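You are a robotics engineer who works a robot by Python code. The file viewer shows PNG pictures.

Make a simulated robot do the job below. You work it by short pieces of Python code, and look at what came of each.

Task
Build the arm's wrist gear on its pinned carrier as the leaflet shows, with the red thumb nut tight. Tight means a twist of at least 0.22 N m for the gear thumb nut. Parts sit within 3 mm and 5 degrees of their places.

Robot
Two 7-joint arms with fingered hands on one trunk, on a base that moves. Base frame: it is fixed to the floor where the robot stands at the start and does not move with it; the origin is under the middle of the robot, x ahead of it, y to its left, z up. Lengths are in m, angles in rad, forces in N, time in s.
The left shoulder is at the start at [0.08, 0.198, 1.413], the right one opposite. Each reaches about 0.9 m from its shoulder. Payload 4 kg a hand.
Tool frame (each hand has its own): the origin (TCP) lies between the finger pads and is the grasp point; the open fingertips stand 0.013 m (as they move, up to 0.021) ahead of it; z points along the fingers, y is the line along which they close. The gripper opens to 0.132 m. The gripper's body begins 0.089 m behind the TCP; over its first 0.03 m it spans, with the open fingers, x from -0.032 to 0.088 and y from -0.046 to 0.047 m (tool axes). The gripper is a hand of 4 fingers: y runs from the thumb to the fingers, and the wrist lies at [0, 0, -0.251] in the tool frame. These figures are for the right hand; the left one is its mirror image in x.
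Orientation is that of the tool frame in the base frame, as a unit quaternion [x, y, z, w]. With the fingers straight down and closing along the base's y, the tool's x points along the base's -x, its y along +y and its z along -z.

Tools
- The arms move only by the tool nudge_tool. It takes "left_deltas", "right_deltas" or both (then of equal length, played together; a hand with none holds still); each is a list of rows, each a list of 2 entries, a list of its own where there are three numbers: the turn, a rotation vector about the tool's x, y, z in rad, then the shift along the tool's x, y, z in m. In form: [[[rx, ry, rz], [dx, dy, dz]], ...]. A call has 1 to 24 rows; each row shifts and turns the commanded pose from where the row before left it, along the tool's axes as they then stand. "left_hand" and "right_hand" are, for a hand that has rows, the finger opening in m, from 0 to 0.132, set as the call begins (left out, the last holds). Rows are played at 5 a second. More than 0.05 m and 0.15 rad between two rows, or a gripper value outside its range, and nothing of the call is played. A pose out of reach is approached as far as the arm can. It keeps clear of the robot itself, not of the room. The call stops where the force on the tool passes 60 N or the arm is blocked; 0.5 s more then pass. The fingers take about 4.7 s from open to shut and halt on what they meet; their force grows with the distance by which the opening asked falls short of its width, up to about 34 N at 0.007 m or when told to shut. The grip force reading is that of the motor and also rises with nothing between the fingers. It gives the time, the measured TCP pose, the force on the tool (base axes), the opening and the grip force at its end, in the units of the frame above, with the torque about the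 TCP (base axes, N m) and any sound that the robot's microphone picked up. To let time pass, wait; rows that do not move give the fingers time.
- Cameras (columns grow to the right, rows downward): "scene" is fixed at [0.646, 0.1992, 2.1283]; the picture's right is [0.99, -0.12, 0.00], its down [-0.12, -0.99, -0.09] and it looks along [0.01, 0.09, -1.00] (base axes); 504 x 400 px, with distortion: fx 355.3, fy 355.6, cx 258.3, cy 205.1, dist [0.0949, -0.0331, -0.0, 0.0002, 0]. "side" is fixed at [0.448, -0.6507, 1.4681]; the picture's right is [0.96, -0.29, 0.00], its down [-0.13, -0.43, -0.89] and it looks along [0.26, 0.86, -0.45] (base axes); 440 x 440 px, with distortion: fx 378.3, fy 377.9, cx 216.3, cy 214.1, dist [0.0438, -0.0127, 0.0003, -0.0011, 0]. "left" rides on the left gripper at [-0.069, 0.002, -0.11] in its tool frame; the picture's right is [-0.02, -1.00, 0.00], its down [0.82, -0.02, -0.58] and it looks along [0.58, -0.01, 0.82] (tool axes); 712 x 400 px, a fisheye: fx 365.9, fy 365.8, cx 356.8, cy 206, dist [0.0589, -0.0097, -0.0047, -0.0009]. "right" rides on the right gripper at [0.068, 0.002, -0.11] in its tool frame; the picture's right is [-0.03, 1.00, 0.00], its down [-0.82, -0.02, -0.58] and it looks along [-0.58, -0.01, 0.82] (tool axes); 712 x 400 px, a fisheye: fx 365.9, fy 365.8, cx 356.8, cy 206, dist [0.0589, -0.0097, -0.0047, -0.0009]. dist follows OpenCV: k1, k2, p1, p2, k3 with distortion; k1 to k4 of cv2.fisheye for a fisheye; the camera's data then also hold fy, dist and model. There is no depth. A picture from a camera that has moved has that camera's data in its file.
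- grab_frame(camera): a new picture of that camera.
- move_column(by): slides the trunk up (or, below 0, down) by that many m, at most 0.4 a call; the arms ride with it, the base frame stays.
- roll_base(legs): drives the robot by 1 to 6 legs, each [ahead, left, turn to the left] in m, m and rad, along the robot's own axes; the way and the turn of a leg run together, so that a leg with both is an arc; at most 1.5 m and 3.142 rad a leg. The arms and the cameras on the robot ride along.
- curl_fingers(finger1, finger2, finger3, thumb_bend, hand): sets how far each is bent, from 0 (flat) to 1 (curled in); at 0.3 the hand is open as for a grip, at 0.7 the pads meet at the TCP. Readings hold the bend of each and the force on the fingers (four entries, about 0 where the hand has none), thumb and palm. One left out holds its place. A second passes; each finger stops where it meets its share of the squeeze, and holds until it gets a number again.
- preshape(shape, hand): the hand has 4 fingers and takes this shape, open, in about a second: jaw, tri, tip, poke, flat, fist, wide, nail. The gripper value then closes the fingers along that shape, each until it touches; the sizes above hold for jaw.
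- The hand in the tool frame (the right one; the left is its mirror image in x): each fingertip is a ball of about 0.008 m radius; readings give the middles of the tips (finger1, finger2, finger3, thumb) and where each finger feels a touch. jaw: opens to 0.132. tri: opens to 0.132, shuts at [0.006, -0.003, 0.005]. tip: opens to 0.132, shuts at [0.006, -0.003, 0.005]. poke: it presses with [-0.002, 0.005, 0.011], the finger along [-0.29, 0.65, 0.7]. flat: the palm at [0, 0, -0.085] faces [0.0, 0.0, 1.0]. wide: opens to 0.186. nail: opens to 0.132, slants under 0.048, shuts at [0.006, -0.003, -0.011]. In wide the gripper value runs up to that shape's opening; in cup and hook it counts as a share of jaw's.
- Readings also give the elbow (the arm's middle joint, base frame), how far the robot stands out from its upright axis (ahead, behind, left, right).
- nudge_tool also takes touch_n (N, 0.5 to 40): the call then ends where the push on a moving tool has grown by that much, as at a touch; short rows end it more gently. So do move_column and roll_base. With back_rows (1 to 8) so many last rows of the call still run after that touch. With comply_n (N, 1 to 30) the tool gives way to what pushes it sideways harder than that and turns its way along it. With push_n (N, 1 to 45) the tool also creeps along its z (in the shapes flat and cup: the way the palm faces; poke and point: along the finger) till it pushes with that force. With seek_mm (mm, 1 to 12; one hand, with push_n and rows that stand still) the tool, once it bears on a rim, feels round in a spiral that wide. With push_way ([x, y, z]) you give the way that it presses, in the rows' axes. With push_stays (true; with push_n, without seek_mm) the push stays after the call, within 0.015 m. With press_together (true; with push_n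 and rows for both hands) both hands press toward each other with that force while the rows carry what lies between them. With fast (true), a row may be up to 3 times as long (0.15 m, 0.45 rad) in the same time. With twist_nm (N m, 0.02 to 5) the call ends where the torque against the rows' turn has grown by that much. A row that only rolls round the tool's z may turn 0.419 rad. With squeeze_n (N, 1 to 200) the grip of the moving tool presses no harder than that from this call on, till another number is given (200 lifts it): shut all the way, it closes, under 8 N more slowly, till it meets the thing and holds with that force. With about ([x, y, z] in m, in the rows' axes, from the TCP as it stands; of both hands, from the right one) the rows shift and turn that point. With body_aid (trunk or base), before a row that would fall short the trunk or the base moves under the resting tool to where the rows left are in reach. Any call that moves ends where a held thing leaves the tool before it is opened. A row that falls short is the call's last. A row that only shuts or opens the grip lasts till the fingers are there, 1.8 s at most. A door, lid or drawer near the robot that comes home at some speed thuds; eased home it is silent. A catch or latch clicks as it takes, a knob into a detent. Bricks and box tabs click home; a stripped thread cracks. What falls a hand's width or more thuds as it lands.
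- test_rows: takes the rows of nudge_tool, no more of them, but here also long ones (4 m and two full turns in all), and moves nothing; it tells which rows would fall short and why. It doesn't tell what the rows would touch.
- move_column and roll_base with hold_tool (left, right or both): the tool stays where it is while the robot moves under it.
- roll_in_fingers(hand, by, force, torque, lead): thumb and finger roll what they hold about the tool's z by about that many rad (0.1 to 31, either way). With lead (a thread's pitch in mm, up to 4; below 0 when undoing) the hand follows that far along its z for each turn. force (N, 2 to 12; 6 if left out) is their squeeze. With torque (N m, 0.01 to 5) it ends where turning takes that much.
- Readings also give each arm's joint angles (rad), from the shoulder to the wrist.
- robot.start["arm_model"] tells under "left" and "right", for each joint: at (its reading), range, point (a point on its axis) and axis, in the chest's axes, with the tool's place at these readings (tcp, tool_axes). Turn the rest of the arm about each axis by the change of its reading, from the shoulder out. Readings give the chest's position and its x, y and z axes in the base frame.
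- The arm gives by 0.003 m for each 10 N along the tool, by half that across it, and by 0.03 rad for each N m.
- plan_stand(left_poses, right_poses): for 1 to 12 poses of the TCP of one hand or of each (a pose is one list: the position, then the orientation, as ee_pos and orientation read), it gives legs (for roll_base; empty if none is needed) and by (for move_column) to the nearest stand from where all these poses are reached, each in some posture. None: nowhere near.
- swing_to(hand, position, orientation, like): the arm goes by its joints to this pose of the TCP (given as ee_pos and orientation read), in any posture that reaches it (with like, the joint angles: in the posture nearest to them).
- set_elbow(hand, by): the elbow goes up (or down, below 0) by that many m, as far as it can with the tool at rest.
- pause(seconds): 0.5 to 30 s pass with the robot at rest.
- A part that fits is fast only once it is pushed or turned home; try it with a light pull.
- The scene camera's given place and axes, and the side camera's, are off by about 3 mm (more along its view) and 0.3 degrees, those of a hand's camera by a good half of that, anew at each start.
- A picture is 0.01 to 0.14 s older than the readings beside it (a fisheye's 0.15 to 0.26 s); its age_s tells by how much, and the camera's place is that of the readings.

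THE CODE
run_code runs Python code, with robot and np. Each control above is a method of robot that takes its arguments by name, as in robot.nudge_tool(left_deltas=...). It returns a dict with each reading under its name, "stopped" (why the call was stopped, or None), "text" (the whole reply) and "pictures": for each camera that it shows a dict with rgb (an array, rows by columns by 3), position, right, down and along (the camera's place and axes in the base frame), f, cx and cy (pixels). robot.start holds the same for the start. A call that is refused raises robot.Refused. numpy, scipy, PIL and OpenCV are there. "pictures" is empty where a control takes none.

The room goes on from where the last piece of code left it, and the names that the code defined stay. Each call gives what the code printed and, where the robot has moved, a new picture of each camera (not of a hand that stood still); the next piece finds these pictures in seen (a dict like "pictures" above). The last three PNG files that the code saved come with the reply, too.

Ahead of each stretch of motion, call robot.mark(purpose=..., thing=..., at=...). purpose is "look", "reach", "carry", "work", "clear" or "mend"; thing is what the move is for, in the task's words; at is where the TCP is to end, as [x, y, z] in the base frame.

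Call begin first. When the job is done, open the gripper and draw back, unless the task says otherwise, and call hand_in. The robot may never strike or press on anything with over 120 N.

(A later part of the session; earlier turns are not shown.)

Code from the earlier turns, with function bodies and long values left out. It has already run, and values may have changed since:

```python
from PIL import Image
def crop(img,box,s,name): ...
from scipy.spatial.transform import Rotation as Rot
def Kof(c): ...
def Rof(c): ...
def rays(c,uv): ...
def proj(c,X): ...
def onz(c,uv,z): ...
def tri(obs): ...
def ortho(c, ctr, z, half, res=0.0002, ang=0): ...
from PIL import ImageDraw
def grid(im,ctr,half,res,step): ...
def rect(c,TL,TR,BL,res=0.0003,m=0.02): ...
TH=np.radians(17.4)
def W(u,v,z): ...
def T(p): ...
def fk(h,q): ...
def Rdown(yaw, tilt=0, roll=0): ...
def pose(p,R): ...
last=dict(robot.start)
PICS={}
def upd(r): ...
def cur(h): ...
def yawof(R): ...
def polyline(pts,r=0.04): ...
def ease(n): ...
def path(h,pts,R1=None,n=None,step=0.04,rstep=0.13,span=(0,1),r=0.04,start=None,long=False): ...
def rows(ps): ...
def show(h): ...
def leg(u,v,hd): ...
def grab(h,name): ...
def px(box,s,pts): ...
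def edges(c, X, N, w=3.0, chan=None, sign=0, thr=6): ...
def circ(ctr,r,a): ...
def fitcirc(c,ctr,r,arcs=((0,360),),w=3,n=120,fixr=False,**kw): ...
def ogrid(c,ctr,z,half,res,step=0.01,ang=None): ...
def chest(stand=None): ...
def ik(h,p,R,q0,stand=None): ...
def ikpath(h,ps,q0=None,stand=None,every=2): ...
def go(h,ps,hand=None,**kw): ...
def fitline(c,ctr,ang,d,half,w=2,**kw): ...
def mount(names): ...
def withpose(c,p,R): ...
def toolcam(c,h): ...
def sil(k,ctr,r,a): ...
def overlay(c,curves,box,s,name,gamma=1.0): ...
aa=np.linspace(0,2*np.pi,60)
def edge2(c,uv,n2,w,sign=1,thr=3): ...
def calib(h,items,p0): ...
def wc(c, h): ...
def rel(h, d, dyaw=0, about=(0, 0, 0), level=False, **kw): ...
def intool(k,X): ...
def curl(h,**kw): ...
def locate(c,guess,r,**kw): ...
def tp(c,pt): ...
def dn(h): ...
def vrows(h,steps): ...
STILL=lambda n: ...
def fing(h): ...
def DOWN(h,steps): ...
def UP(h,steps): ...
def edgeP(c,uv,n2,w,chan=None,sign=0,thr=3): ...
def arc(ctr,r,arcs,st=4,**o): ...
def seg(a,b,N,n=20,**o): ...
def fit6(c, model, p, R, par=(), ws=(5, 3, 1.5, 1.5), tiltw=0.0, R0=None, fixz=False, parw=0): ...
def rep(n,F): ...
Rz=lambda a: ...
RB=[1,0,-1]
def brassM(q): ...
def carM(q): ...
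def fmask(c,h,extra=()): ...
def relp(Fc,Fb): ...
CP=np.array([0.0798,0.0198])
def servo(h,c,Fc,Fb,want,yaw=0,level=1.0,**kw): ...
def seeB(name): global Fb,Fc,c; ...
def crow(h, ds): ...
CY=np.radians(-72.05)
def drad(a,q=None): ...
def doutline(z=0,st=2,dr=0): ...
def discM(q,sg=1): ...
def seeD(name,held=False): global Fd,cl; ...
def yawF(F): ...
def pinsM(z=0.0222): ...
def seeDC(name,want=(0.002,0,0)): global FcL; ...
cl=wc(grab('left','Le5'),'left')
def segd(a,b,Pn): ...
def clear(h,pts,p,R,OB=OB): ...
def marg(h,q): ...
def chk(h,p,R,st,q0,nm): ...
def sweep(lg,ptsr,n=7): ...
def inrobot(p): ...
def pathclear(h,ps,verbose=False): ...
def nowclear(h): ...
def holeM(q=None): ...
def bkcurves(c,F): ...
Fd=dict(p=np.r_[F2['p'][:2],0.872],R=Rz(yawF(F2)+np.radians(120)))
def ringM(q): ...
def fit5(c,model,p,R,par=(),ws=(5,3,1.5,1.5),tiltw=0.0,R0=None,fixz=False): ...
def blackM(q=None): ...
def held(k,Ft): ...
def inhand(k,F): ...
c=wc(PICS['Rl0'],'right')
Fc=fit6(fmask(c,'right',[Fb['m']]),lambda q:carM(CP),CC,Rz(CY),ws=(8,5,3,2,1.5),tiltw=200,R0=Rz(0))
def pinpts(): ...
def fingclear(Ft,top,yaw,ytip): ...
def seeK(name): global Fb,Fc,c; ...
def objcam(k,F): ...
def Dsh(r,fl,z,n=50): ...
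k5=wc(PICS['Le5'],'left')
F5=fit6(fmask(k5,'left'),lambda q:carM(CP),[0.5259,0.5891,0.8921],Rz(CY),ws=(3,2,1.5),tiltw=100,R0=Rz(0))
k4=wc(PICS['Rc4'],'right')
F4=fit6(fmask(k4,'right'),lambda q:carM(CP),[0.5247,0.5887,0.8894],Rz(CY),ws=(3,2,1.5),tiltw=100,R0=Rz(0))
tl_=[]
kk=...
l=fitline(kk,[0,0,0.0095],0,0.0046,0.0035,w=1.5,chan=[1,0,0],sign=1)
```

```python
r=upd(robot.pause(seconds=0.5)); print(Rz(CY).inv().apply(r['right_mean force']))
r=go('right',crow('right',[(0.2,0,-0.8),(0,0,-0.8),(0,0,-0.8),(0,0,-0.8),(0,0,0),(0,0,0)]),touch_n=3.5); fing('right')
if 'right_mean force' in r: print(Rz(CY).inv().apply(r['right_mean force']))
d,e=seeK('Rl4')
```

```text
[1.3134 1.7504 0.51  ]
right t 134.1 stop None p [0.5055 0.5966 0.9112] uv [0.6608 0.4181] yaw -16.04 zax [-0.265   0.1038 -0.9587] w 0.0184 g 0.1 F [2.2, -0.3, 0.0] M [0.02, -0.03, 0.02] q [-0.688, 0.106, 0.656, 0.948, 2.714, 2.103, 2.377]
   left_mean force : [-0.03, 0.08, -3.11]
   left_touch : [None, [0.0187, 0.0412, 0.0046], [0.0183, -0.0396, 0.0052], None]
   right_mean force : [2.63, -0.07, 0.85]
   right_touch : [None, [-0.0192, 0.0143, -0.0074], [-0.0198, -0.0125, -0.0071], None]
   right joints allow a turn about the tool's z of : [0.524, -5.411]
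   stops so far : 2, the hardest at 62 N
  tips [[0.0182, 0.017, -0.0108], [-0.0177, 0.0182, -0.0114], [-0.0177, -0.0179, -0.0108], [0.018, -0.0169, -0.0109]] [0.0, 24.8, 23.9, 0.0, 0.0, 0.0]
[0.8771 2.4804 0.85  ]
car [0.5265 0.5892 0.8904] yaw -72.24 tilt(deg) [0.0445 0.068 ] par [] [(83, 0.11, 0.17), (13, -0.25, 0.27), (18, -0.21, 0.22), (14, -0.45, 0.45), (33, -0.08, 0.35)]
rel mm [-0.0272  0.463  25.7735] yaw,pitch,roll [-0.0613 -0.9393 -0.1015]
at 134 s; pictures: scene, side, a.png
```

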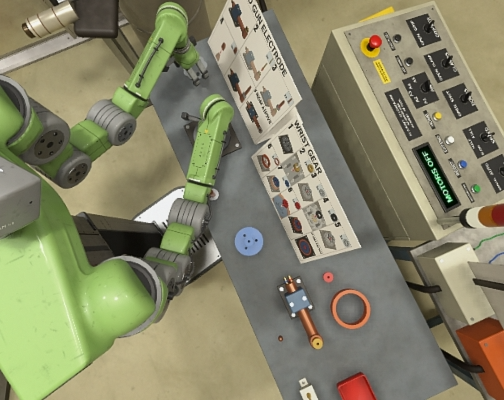

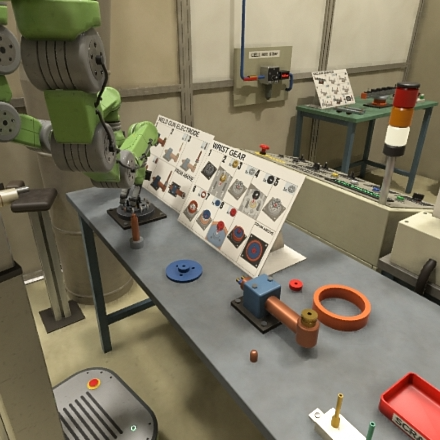

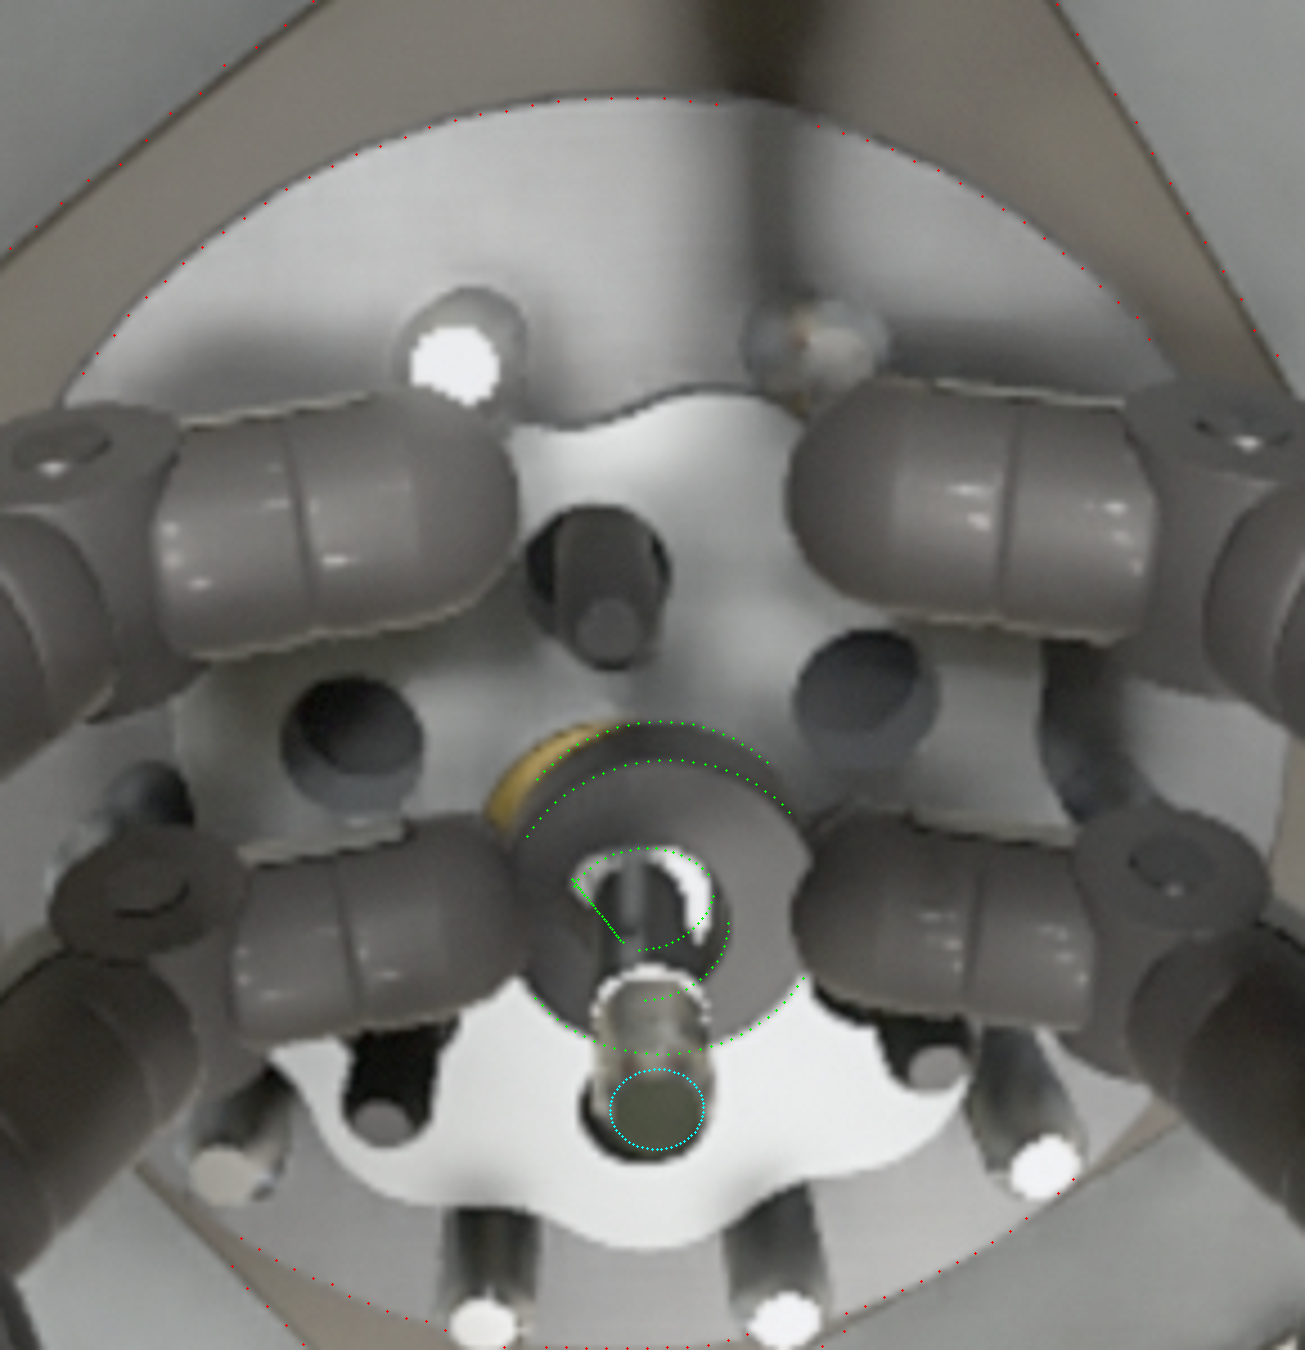

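```python
r=go('right',crow('right',[(0.25,0.5,-0.9),(0,0,-0.9),(0,0,0),(0,0,0),(0,0,0)]),touch_n=3.0); fing('right')
if 'right_mean force' in r: print(Rz(CY).inv().apply(r['right_mean force']))
d,e=seeK('Rl5')
if d[2]<0.026:
    robot.mark(purpose='clear',thing='black cam',at=list(W(0.72,0.15,0.99)))
    r=go('right',STILL(3),0.028); fing('right')
    d,e=seeK('Rl6')
    overlay(c,[proj(c,Fc['p']+Fc['R'].apply(circ([-0.002,0,z],0.013,aa)[0])) for z in(0.0195,0.01)]+[proj(c,Fc['p']+Fc['R'].apply(Dsh(.0067,.0046,.0195)))],(290,160,440,310),7,'a.png',0.55)
```

```text
right t 135.2 stop None p [0.5055 0.5962 0.9086] uv [0.6607 0.4178] yaw -16.06 zax [-0.269   0.1024 -0.9577] w 0.0184 g 0.0 F [2.2, -0.2, 0.4] M [-0.05, -0.05, 0.03] q [-0.688, 0.108, 0.653, 0.946, 2.716, 2.1, 2.377]
   left_mean force : [-0.09, -0.24, -2.85]
   left_touch : [None, [0.0187, 0.0412, 0.005], [0.0173, -0.0398, 0.0044], None]
   right_mean force : [2.59, 0.23, 0.95]
   right_touch : [None, [-0.0192, 0.0121, -0.0069], [-0.0209, -0.013, -0.0071], None]
   right joints allow a turn about the tool's z of : [0.524, -5.411]
   stops so far : 2, the hardest at 62 N
  tips [[0.0182, 0.017, -0.0108], [-0.0177, 0.0182, -0.0114], [-0.0177, -0.0179, -0.0108], [0.018, -0.0169, -0.0109]] [0.1, 24.8, 24.7, 0.0, 0.0, 0.0]
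[0.5794 2.5348 0.95  ]
car [0.526  0.5888 0.8902] yaw -72.16 tilt(deg) [0.1466 0.0886] par [] [(80, 0.1, 0.19), (13, -0.23, 0.23), (18, -0.32, 0.34), (13, -0.13, 0.13), (33, -0.13, 0.3)]
rel mm [-0.0842  0.4818 24.5605] yaw,pitch,roll [-0.0618 -1.0088 -0.1116]
right t 136.8 stop None p [0.504  0.5971 0.9086] uv [0.6595 0.4191] yaw -15.96 zax [-0.2694  0.1022 -0.9576] w 0.0253 g 0.0 F [0.7, 1.4, 0.4] M [-0.01, 0.03, 0.03] q [-0.688, 0.108, 0.651, 0.946, 2.717, 2.098, 2.377]
   left_mean force : [0.01, -0.03, -2.85]
   left_touch : [None, [0.0183, 0.0413, 0.0049], [0.0179, -0.0401, 0.0043], None]
   right_mean force : [1.82, 0.74, 0.01]
   right_touch : [None, [-0.0193, 0.0132, -0.0095], [-0.0191, -0.0134, -0.0099], None]
   right joints allow a turn about the tool's z of : [0.524, -5.411]
   stops so far : 2, the hardest at 62 N
  tips [[0.0179, 0.0214, -0.0111], [-0.0187, 0.0177, -0.0132], [-0.0181, -0.0181, -0.0122], [0.0181, -0.022, -0.0109]] [0.1, 14.0, 13.2, 0.0, 0.0, 0.0]
car [0.5255 0.5886 0.8903] yaw -72.15 tilt(deg) [0.1725 0.0266] par [] [(85, 0.11, 0.18), (13, -0.19, 0.23), (17, -0.35, 0.4), (15, -0.24, 0.37), (32, -0.09, 0.32)]
rel mm [-0.1048 -0.1408 23.6756] yaw,pitch,roll [-0.0612 -1.0621 -0.2294]
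at 137 s; pictures: scene, right, side, a.png
```

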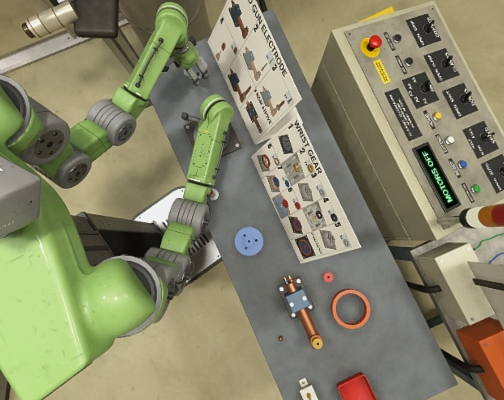

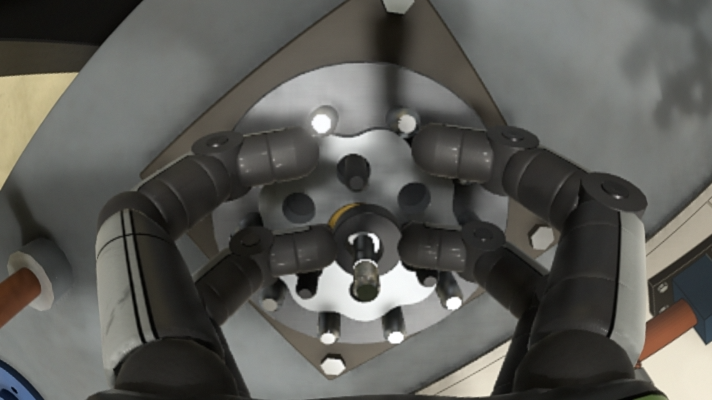

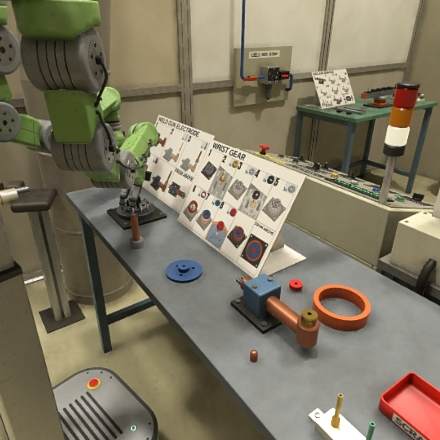

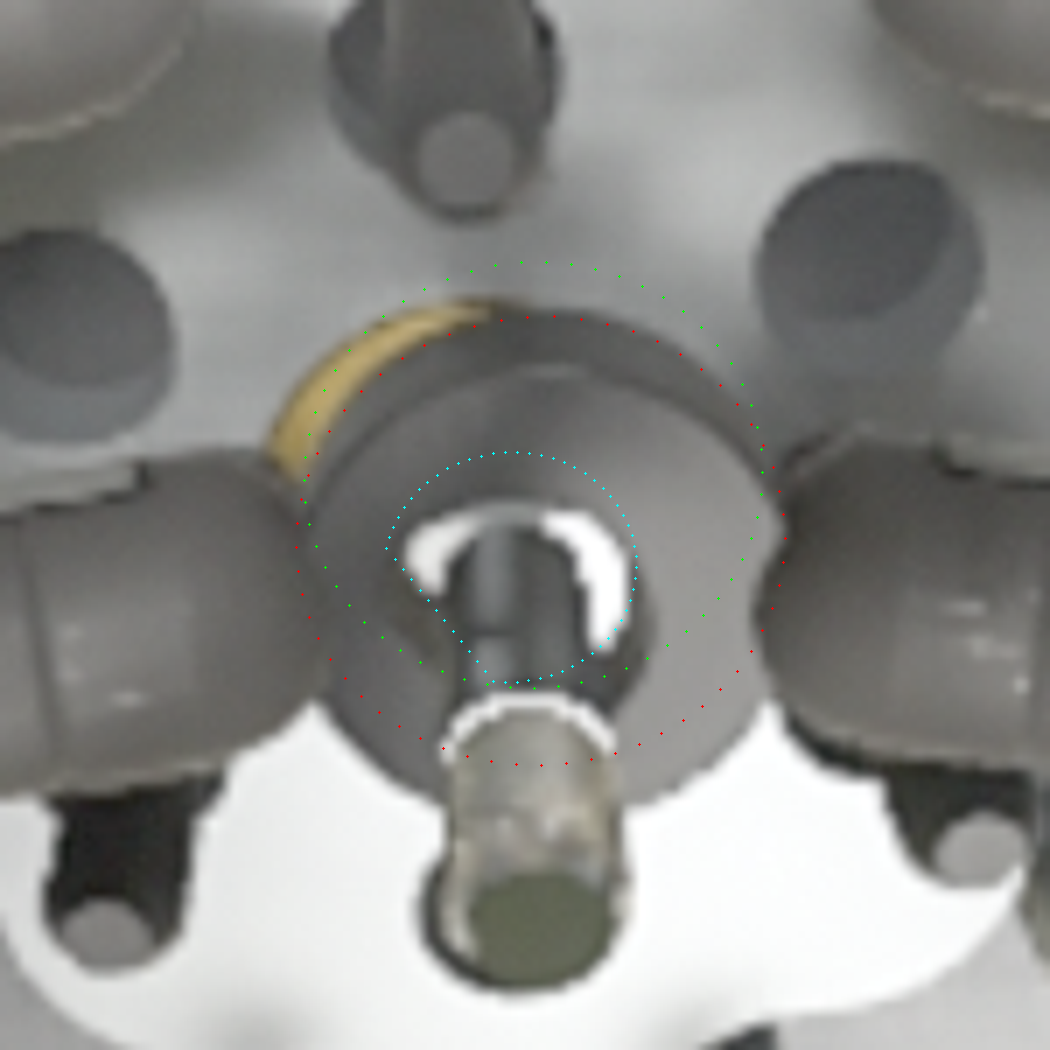

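```python
r=upd(robot.pause(seconds=1.0)); show('right'); fing('right')
if max(last['right_finger forces'][1:3])>2:
    r=go('right',STILL(4),0.032); fing('right')
d,e=seeK('Rl6')
overlay(c,[proj(c,Fc['p']+Fc['R'].apply(circ([-0.002,0,z],0.013,aa)[0])) for z in(0.0195,0.01)]+[proj(c,Fc['p']+Fc['R'].apply(Dsh(.0067,.0046,.0195)))],(290,160,440,310),7,'a.png',0.55)
```

```text
right t 137.8 stop None p [0.504  0.597  0.9088] uv [0.6595 0.419 ] yaw -16.06 zax [-0.269   0.1044 -0.9575] w 0.0253 g 0.2 F [0.6, 1.2, -0.3] M [0.0, 0.05, 0.04] q [-0.688, 0.108, 0.651, 0.946, 2.717, 2.098, 2.377]
  tips [[0.0179, 0.0214, -0.0111], [-0.0187, 0.0177, -0.0132], [-0.0182, -0.0183, -0.0114], [0.0181, -0.022, -0.0109]] [0.0, 7.0, 6.4, 0.0, 0.1, 0.1]
right t 139.4 stop None p [0.5044 0.5976 0.909 ] uv [0.66   0.4194] yaw -16.09 zax [-0.2696  0.0985 -0.9579] w 0.0315 g 0.1 F [-0.1, 2.0, 3.4] M [-0.13, -0.04, 0.01] q [-0.688, 0.115, 0.649, 0.941, 2.716, 2.1, 2.379]
   left_mean force : [-0.09, 0.1, -2.82]
   left_touch : [None, [0.0195, 0.0411, 0.0049], [0.018, -0.04, 0.0054], None]
   right_mean force : [0.45, 1.21, 1.17]
   right_touch : [None, None, [-0.0202, -0.0452, -0.0101], None]
   right joints allow a turn about the tool's z of : [0.524, -5.411]
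   stops so far : 2, the hardest at 62 N
  tips [[0.0188, 0.0242, -0.0106], [-0.018, 0.0239, -0.0103], [-0.0178, -0.0244, -0.0112], [0.0176, -0.0239, -0.0109]] [0.0, 0.1, 2.8, 0.0, 0.1, 0.1]
car [0.5256 0.5891 0.8905] yaw -72.24 tilt(deg) [0.1068 0.1093] par [] [(89, 0.13, 0.25), (16, -0.22, 0.32), (17, -0.1, 0.23), (16, -0.21, 0.3), (31, -0.13, 0.35)]
rel mm [-0.7718  0.37   24.0662] yaw,pitch,roll [-0.0101 -1.1388 -0.2129]
at 139 s; pictures: scene, right, side, a.png
```

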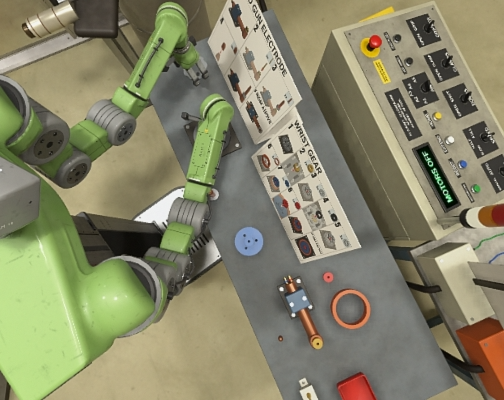

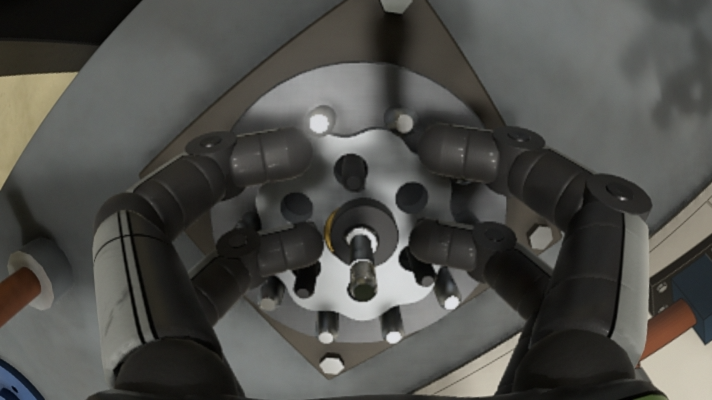

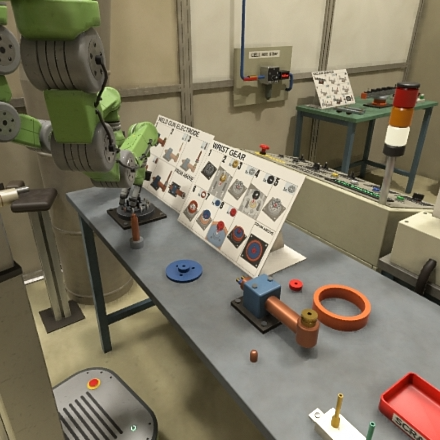

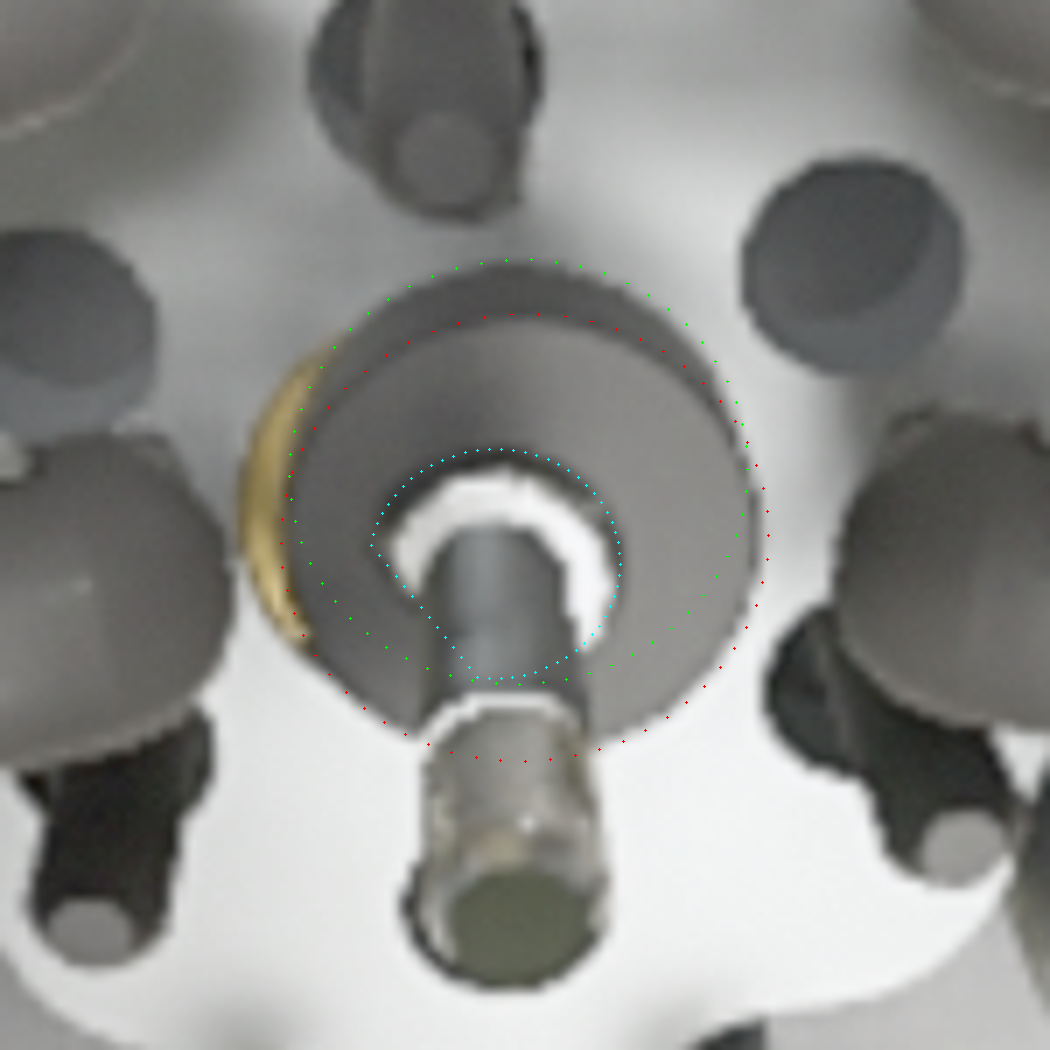

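```python
p,R=cur('right'); RG=np.array([0.929,-0.065,0.891])
pr=path('right',[np.r_[p[:2],0.995],W(0.735,0.18,0.995),W(0.735,-0.08,0.995),W(0.76,-0.27,1.005),np.r_[RG[:2],0.99],np.r_[RG[:2],0.945]],Rdown(TH+np.radians(-10)),span=(0.62,0.95),n=24,r=0.05)
o=seeD('Lf7',True)
FcL=dict(p=np.array([0.5258,0.589,0.890]),R=Rz(CY))
pt,Rt=servo('left',cl,FcL,Fd,[-0.002,0,0.073],yaw=np.pi,level=0)[-1]
pl=path('left',[np.r_[(cur('left')[0][:2]+pt[:2])/2,0.99],pt],Rt,n=8,r=0.08); pl=[pl[0]]*8+pl; pl+=[pl[-1]]*(len(pr)-len(pl))
print(max(np.linalg.norm(b) for a,b in rows(pr)))
t=robot.test_rows(left_deltas=rows(pl),right_deltas=rows(pr))['text']; print(len(pr),t)
m=pathclear('right',pr)
```

```text
disc [0.5029 0.8005 0.968 ] yaw 107.67 tilt(deg) [-0.145  -0.6023] par [] [(100, 0.12, 0.2), (60, -0.18, 0.22), (27, -0.33, 0.36), (30, -0.36, 0.36), (28, -0.4, 0.4), (28, -0.28, 0.28), (30, -0.12, 0.17), (24, -0.04, 0.19)]
grip in disc [0.0018 0.0012 0.0006]
0.042036590632287756
25 every row is in reach
left fingertips at the last pose, as now bent (base frame): [[0.521, 0.535, 0.964], [0.552, 0.554, 0.964], [0.497, 0.626, 0.965], [0.47, 0.601, 0.965]]
right fingertips at the last pose, as now bent (base frame): [[0.91, -0.044, 0.952], [0.946, -0.039, 0.952], [0.952, -0.087, 0.952], [0.916, -0.092, 0.952]]
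q [0.88 0.56 0.66 0.32 2.55 1.86 0.49] err 0.0 {'up': 0.254, 'fore': 0.124, 'wr': 0.098, 'hand': 0.08, 'cam': 0.171, 'fing': 0.047}
at 139 s; pictures: scene, side, a.png
```

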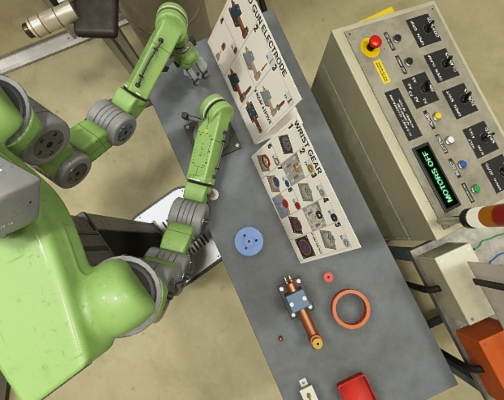

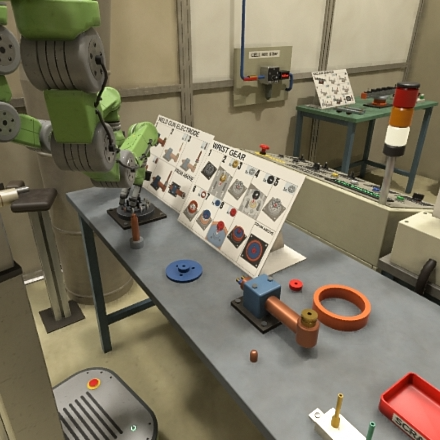

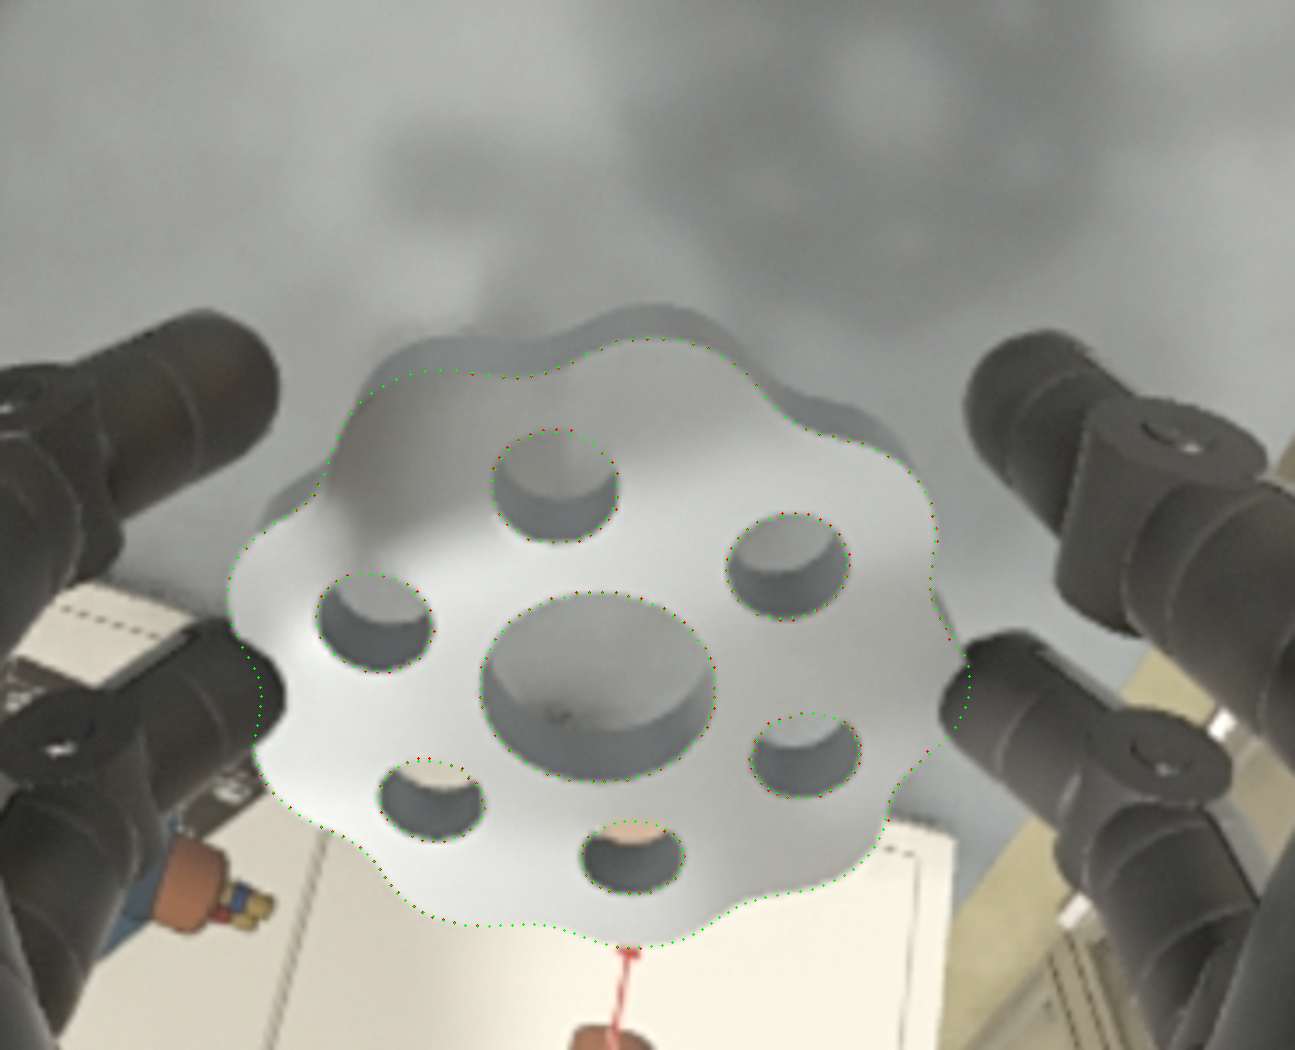

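```python
robot.mark(purpose='carry',thing='second lobed disc',at=[float(pt[0]),float(pt[1]),0.917])
r=upd(robot.nudge_tool(left_deltas=rows(pl),right_deltas=rows(pr),right_hand=0.132)); show('right');fing('right');show('left');fing('left')
def seeDC2(name):
    global FcL
    seeD(name,True)
    ex=np.vstack([proj(cl,Fd['p']+Fd['R'].apply(doutline(z)[0])) for z in(0,-0.01)])
    FcL=fit6(fmask(cl,'left',[ex]),lambda q:carM(CP),FcL['p'],Rz(CY),ws=(7,4,4,3,2,1.5),tiltw=300,R0=Rz(0)); rep('car',FcL)
    pins=np.vstack([proj(cl,FcL['p']+FcL['R'].apply(X)) for X,_,_ in pinsM()]+[proj(cl,FcL['p']+FcL['R'].apply(circ([0,0,0.055],0.003,aa[::3])[0]))]+[proj(cl,FcL['p']+FcL['R'].apply(circ([.026*np.cos(b),.026*np.sin(b),0.030],0.002,aa[::3])[0])) for b in np.radians([0,120,240])])
    overlay(cl,[FcL['e'],Fd['e'],pins],(150,0,570,320),3.3,'a.png',0.7)
    return relp(FcL,dict(p=Fd['p'],R=Fd['R']*Rz(np.pi)))
d,e=seeDC2('Lg0')
```

```text
right t 144.7 stop None p [ 0.9311 -0.0678  0.9397] uv [ 0.8682 -0.3431] yaw 7.68 zax [-0.0024  0.0059 -1.    ] w 0.1316 g 0.2 F [1.1, 0.0, -0.6] M [-0.01, -0.01, 0.0] q [0.88, 0.572, 0.602, 0.372, 2.546, 1.88, 0.473]
  tips [[0.0187, 0.074, 0.0047], [-0.0183, 0.0737, 0.0055], [-0.0177, -0.0743, 0.0043], [0.0178, -0.0743, 0.0049]] [0.0, 0.0, 0.1, 0.1, 0.0, 0.1]
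left t 144.7 stop None p [0.5094 0.5786 0.9678] uv [0.6591 0.3998] yaw -142.19 zax [-0.0038  0.005  -1.    ] w 0.0698 g 0.1 F [-0.6, 0.6, -3.4] M [0.0, 0.06, 0.01] q [-0.185, -0.717, 1.332, 1.253, 0.892, -2.381, -0.347]
  tips [[-0.0175, 0.0424, 0.0053], [0.0172, 0.0454, 0.0052], [0.0179, -0.0456, 0.0044], [-0.0186, -0.042, 0.0047]] [0.1, 22.3, 21.6, 0.0, 0.0, 0.1]
disc [0.525  0.589  0.9625] yaw 108.22 tilt(deg) [-0.1122 -0.5123] par [] [(79, 0.15, 0.23), (50, -0.15, 0.21), (30, -0.37, 0.37), (30, -0.49, 0.49), (26, -0.21, 0.25), (21, -0.19, 0.19), (30, -0.09, 0.15), (30, -0.12, 0.2)]
grip in disc [0.0018 0.0011 0.0005]
car [0.525  0.5891 0.8892] yaw -71.87 tilt(deg) [0.0154 0.0026] par [] [(79, -0.05, 0.23), (18, 0.14, 0.31), (13, 0.1, 0.36), 0, (19, -0.09, 0.24)]
rel mm [ 0.0733 -0.0387 73.288 ] yaw,pitch,roll [0.0914 0.4496 0.2814]
at 145 s; pictures: scene, right, left, side, a.png
```

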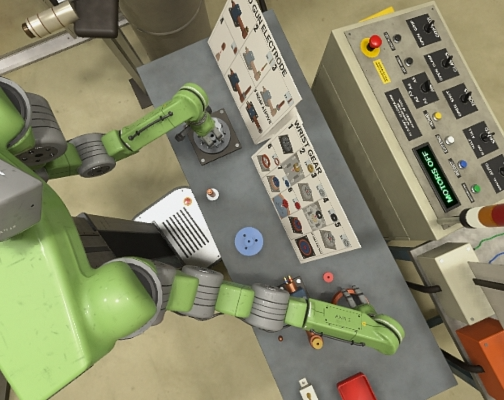

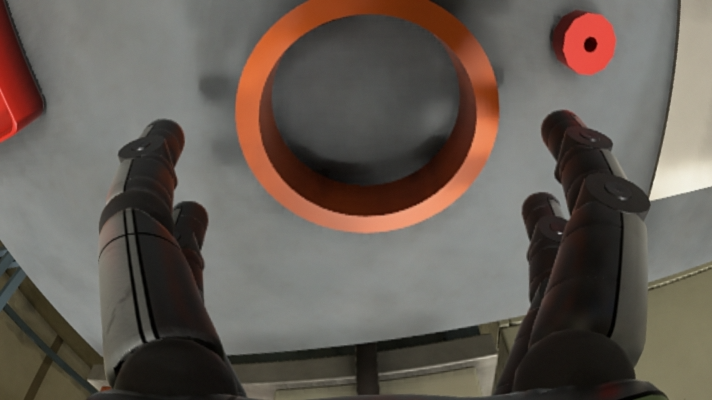

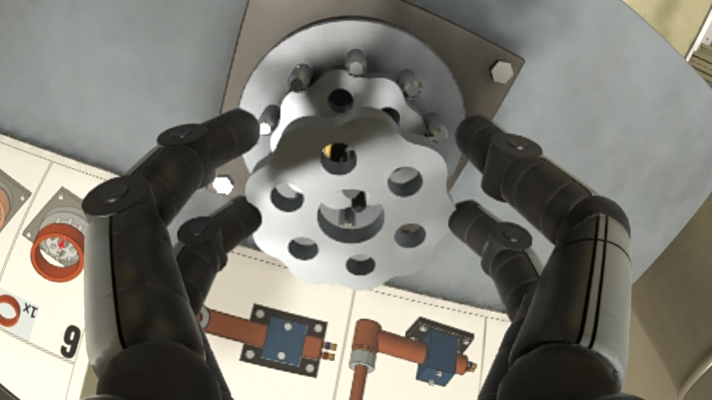

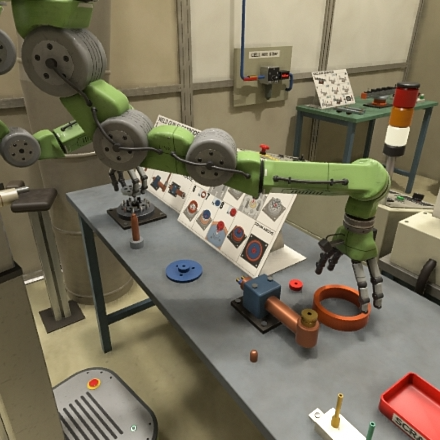

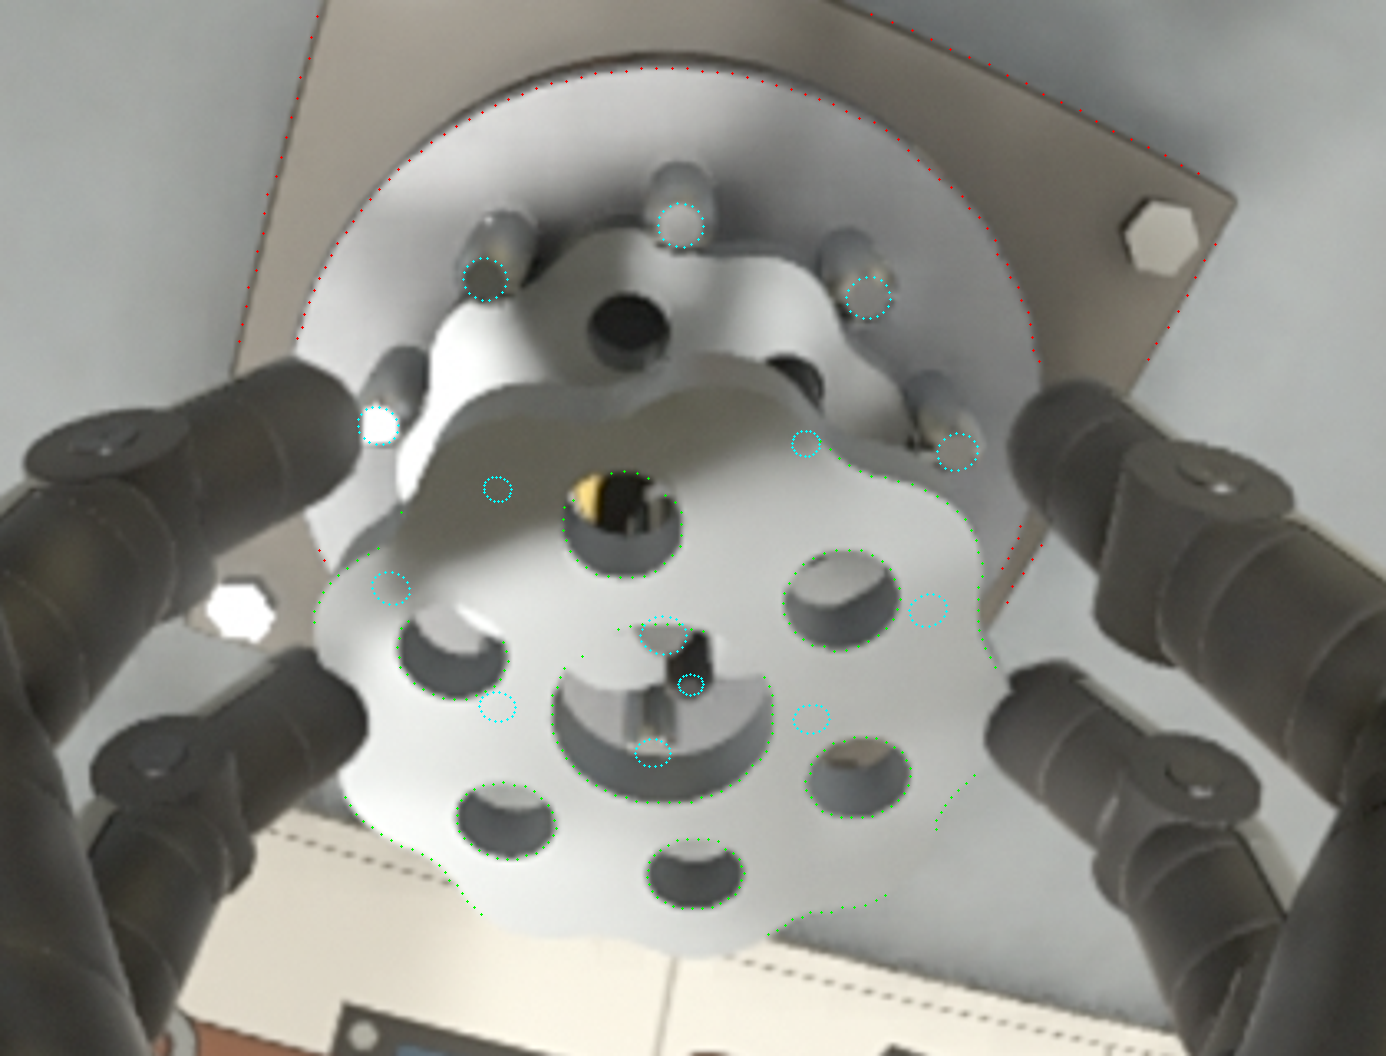

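```python
ps=servo('left',cl,FcL,Fd,[-0.002,0,0.043],yaw=np.pi,level=0.5,step=0.01); print(ps[-1][0]-ps[0][0])
r=go('left',rows(ps)+STILL(2)); fing('left')
d,e=seeDC2('Lg1')
cx,cy=-2-d[0]*1e3,-d[1]*1e3
if np.hypot(cx,cy)<2.5 and abs(e[0])<0.8:
    dz=(d[2]*1e3-35-1)/3
    r=go('left',crow('left',[(0.85*cx,0.85*cy,-1)]+[(0,0,-dz)]*3+[(0,0,0)]*2),touch_n=2.5); fing('left')
    d,e=seeDC2('Lg2')
```

```text
[-0.0006  0.002  -0.0302]
left t 146.2 stop None p [0.5095 0.5811 0.9378] uv [0.66   0.4021] yaw -142.19 zax [-0.0038  0.005  -1.    ] w 0.0698 g 0.0 F [-0.4, 0.3, -3.6] M [-0.04, 0.06, -0.02] q [-0.182, -0.679, 1.23, 1.255, 0.82, -2.278, -0.421]
   left_mean force : [-0.17, 0.14, -3.27]
   left_touch : [None, [0.0191, 0.0409, 0.0049], [0.0188, -0.0397, 0.005], None]
   right_mean force : [0.11, -0.32, 0.26]
   left joints allow a turn about the tool's z of : [2.967, -3.491]
   stops so far : 2, the hardest at 62 N
  tips [[-0.0175, 0.0424, 0.0053], [0.0172, 0.0454, 0.0052], [0.0179, -0.0456, 0.0044], [-0.0186, -0.042, 0.0047]] [0.0, 22.3, 21.7, 0.1, 0.0, 0.1]
disc [0.5252 0.5911 0.932 ] yaw 108.18 tilt(deg) [-0.3605 -0.64  ] par [] [(109, 0.08, 0.2), (60, -0.02, 0.14), (30, -0.35, 0.35), (30, -0.33, 0.33), (30, -0.23, 0.25), (27, -0.2, 0.23), (30, -0.07, 0.16), (29, -0.1, 0.16)]
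grip in disc [0.0018 0.0012 0.0006]
car [0.5254 0.5896 0.8886] yaw -71.95 tilt(deg) [0.035  0.0316] par [] [(56, 0.03, 0.19), (16, -0.1, 0.33), (9, -0.03, 0.25), 0, (20, -0.08, 0.31)]
rel mm [-1.5107  0.2426 43.4237] yaw,pitch,roll [0.1242 0.516  0.5841]
left t 147.6 stop None p [0.5087 0.5805 0.9294] uv [0.659  0.4018] yaw -142.30 zax [-0.0038  0.005  -1.    ] w 0.0698 g 0.0 F [0.3, 0.0, -3.3] M [-0.04, 0.06, -0.01] q [-0.18, -0.668, 1.204, 1.253, 0.803, -2.248, -0.442]
   left_mean force : [0.27, 0.39, -2.82]
   left_touch : [None, [0.0192, 0.0404, 0.0045], [0.0177, -0.0397, 0.0045], None]
   right_mean force : [-0.27, -0.09, -0.27]
   left joints allow a turn about the tool's z of : [2.793, -3.491]
   stops so far : 2, the hardest at 62 N
  tips [[-0.0175, 0.0424, 0.0053], [0.0172, 0.0454, 0.0052], [0.0179, -0.0456, 0.0044], [-0.0186, -0.042, 0.0047]] [0.1, 22.3, 21.7, 0.0, 0.1, 0.0]
disc [0.5248 0.5906 0.924 ] yaw 108.07 tilt(deg) [-0.2055 -0.5257] par [] [(116, 0.07, 0.18), (59, -0.06, 0.15), (30, -0.22, 0.22), (30, -0.29, 0.3), (28, -0.26, 0.3), (30, -0.09, 0.2), (29, -0.02, 0.15), (30, -0.12, 0.19)]
grip in disc [0.0018 0.0011 0.0005]
car [0.5257 0.5882 0.8884] yaw -72.01 tilt(deg) [0.0537 0.0207] par [] [(47, 0.03, 0.15), (16, 0.06, 0.26), (11, 0.14, 0.31), (1, -0.51, 0.51), (20, -0.16, 0.23)]
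rel mm [-2.5726 -0.1917 35.5811] yaw,pitch,roll [0.0702 0.4397 0.4153]
at 148 s; pictures: scene, left, side, a.png
```

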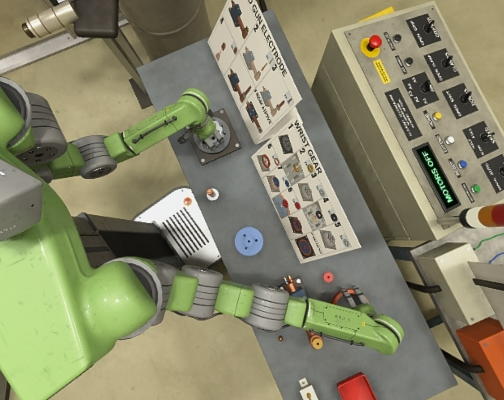

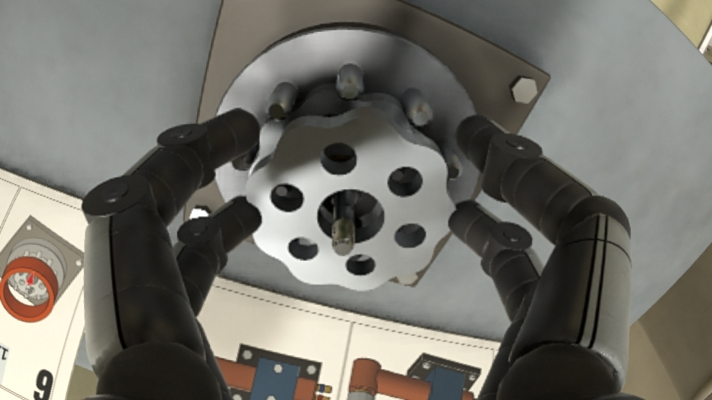

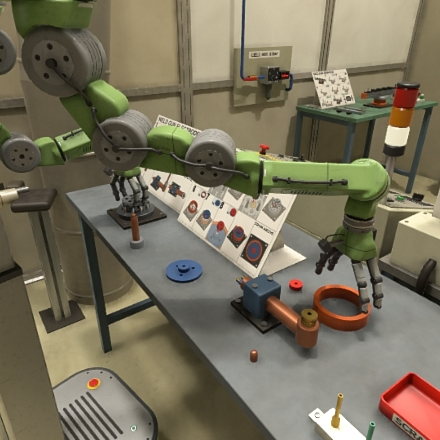

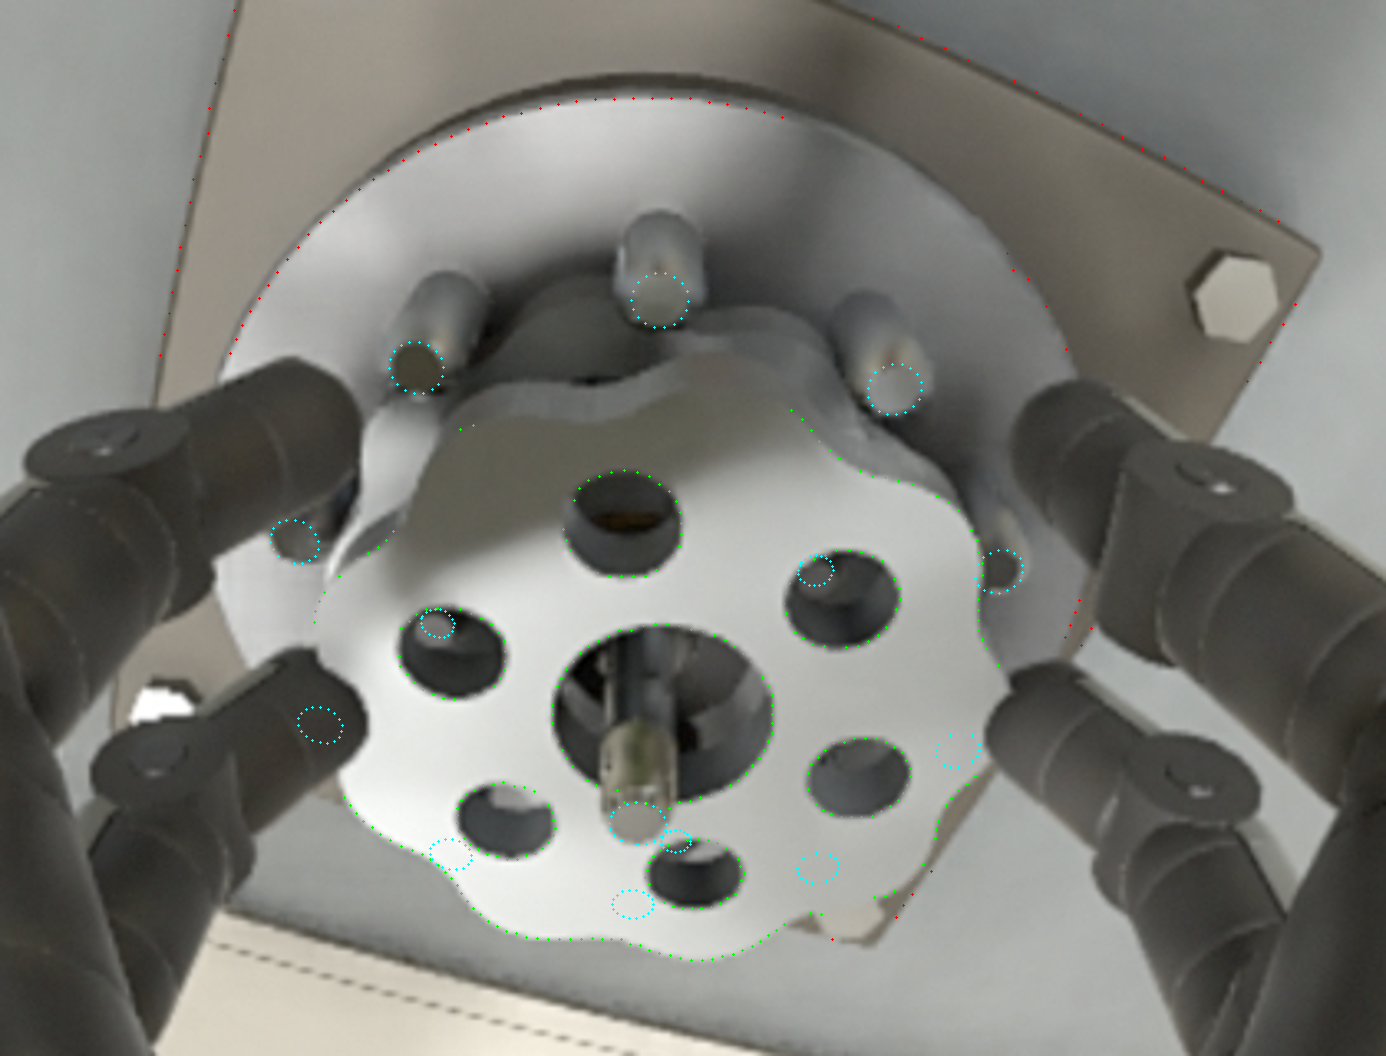

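```python
show('left'); show('right')
```

```text
left t 147.6 stop None p [0.5087 0.5805 0.9294] uv [0.659  0.4018] yaw -142.30 zax [-0.0038  0.005  -1.    ] w 0.0698 g 0.0 F [0.3, 0.0, -3.3] M [-0.04, 0.06, -0.01] q [-0.18, -0.668, 1.204, 1.253, 0.803, -2.248, -0.442]
right t 147.6 stop None p [ 0.9308 -0.0681  0.9394] uv [ 0.8678 -0.3433] yaw 7.68 zax [ 0.0017  0.0041 -1.    ] w 0.1316 g 0.1 F [-0.3, 0.5, -1.3] M [0.02, -0.01, -0.01] q [0.88, 0.565, 0.607, 0.377, 2.546, 1.88, 0.471]
at 148 s; pictures: none, as the robot has not moved
```

```python
seeDC2('d2a'); fing('left')
```

```text
disc [0.5248 0.5906 0.9239] yaw 108.05 tilt(deg) [-0.2277 -0.5126] par [] [(116, 0.07, 0.17), (59, -0.05, 0.14), (30, -0.25, 0.25), (30, -0.29, 0.31), (29, -0.26, 0.3), (30, -0.09, 0.19), (29, -0.04, 0.17), (30, -0.14, 0.19)]
grip in disc [0.0018 0.0011 0.0006]
car [0.5258 0.5882 0.8883] yaw -71.98 tilt(deg) [0.0452 0.0079] par [] [(48, -0.0, 0.14), (16, 0.09, 0.17), (11, 0.09, 0.15), (1, -0.73, 0.73), (20, -0.09, 0.19)]
rel mm [-2.5934 -0.182  35.649 ] yaw,pitch,roll [0.0251 0.4106 0.4206]
  tips [[-0.0175, 0.0424, 0.0053], [0.0172, 0.0454, 0.0052], [0.0179, -0.0456, 0.0044], [-0.0186, -0.042, 0.0047]] [0.1, 22.3, 21.7, 0.0, 0.1, 0.0]
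at 148 s; pictures: a.png
```

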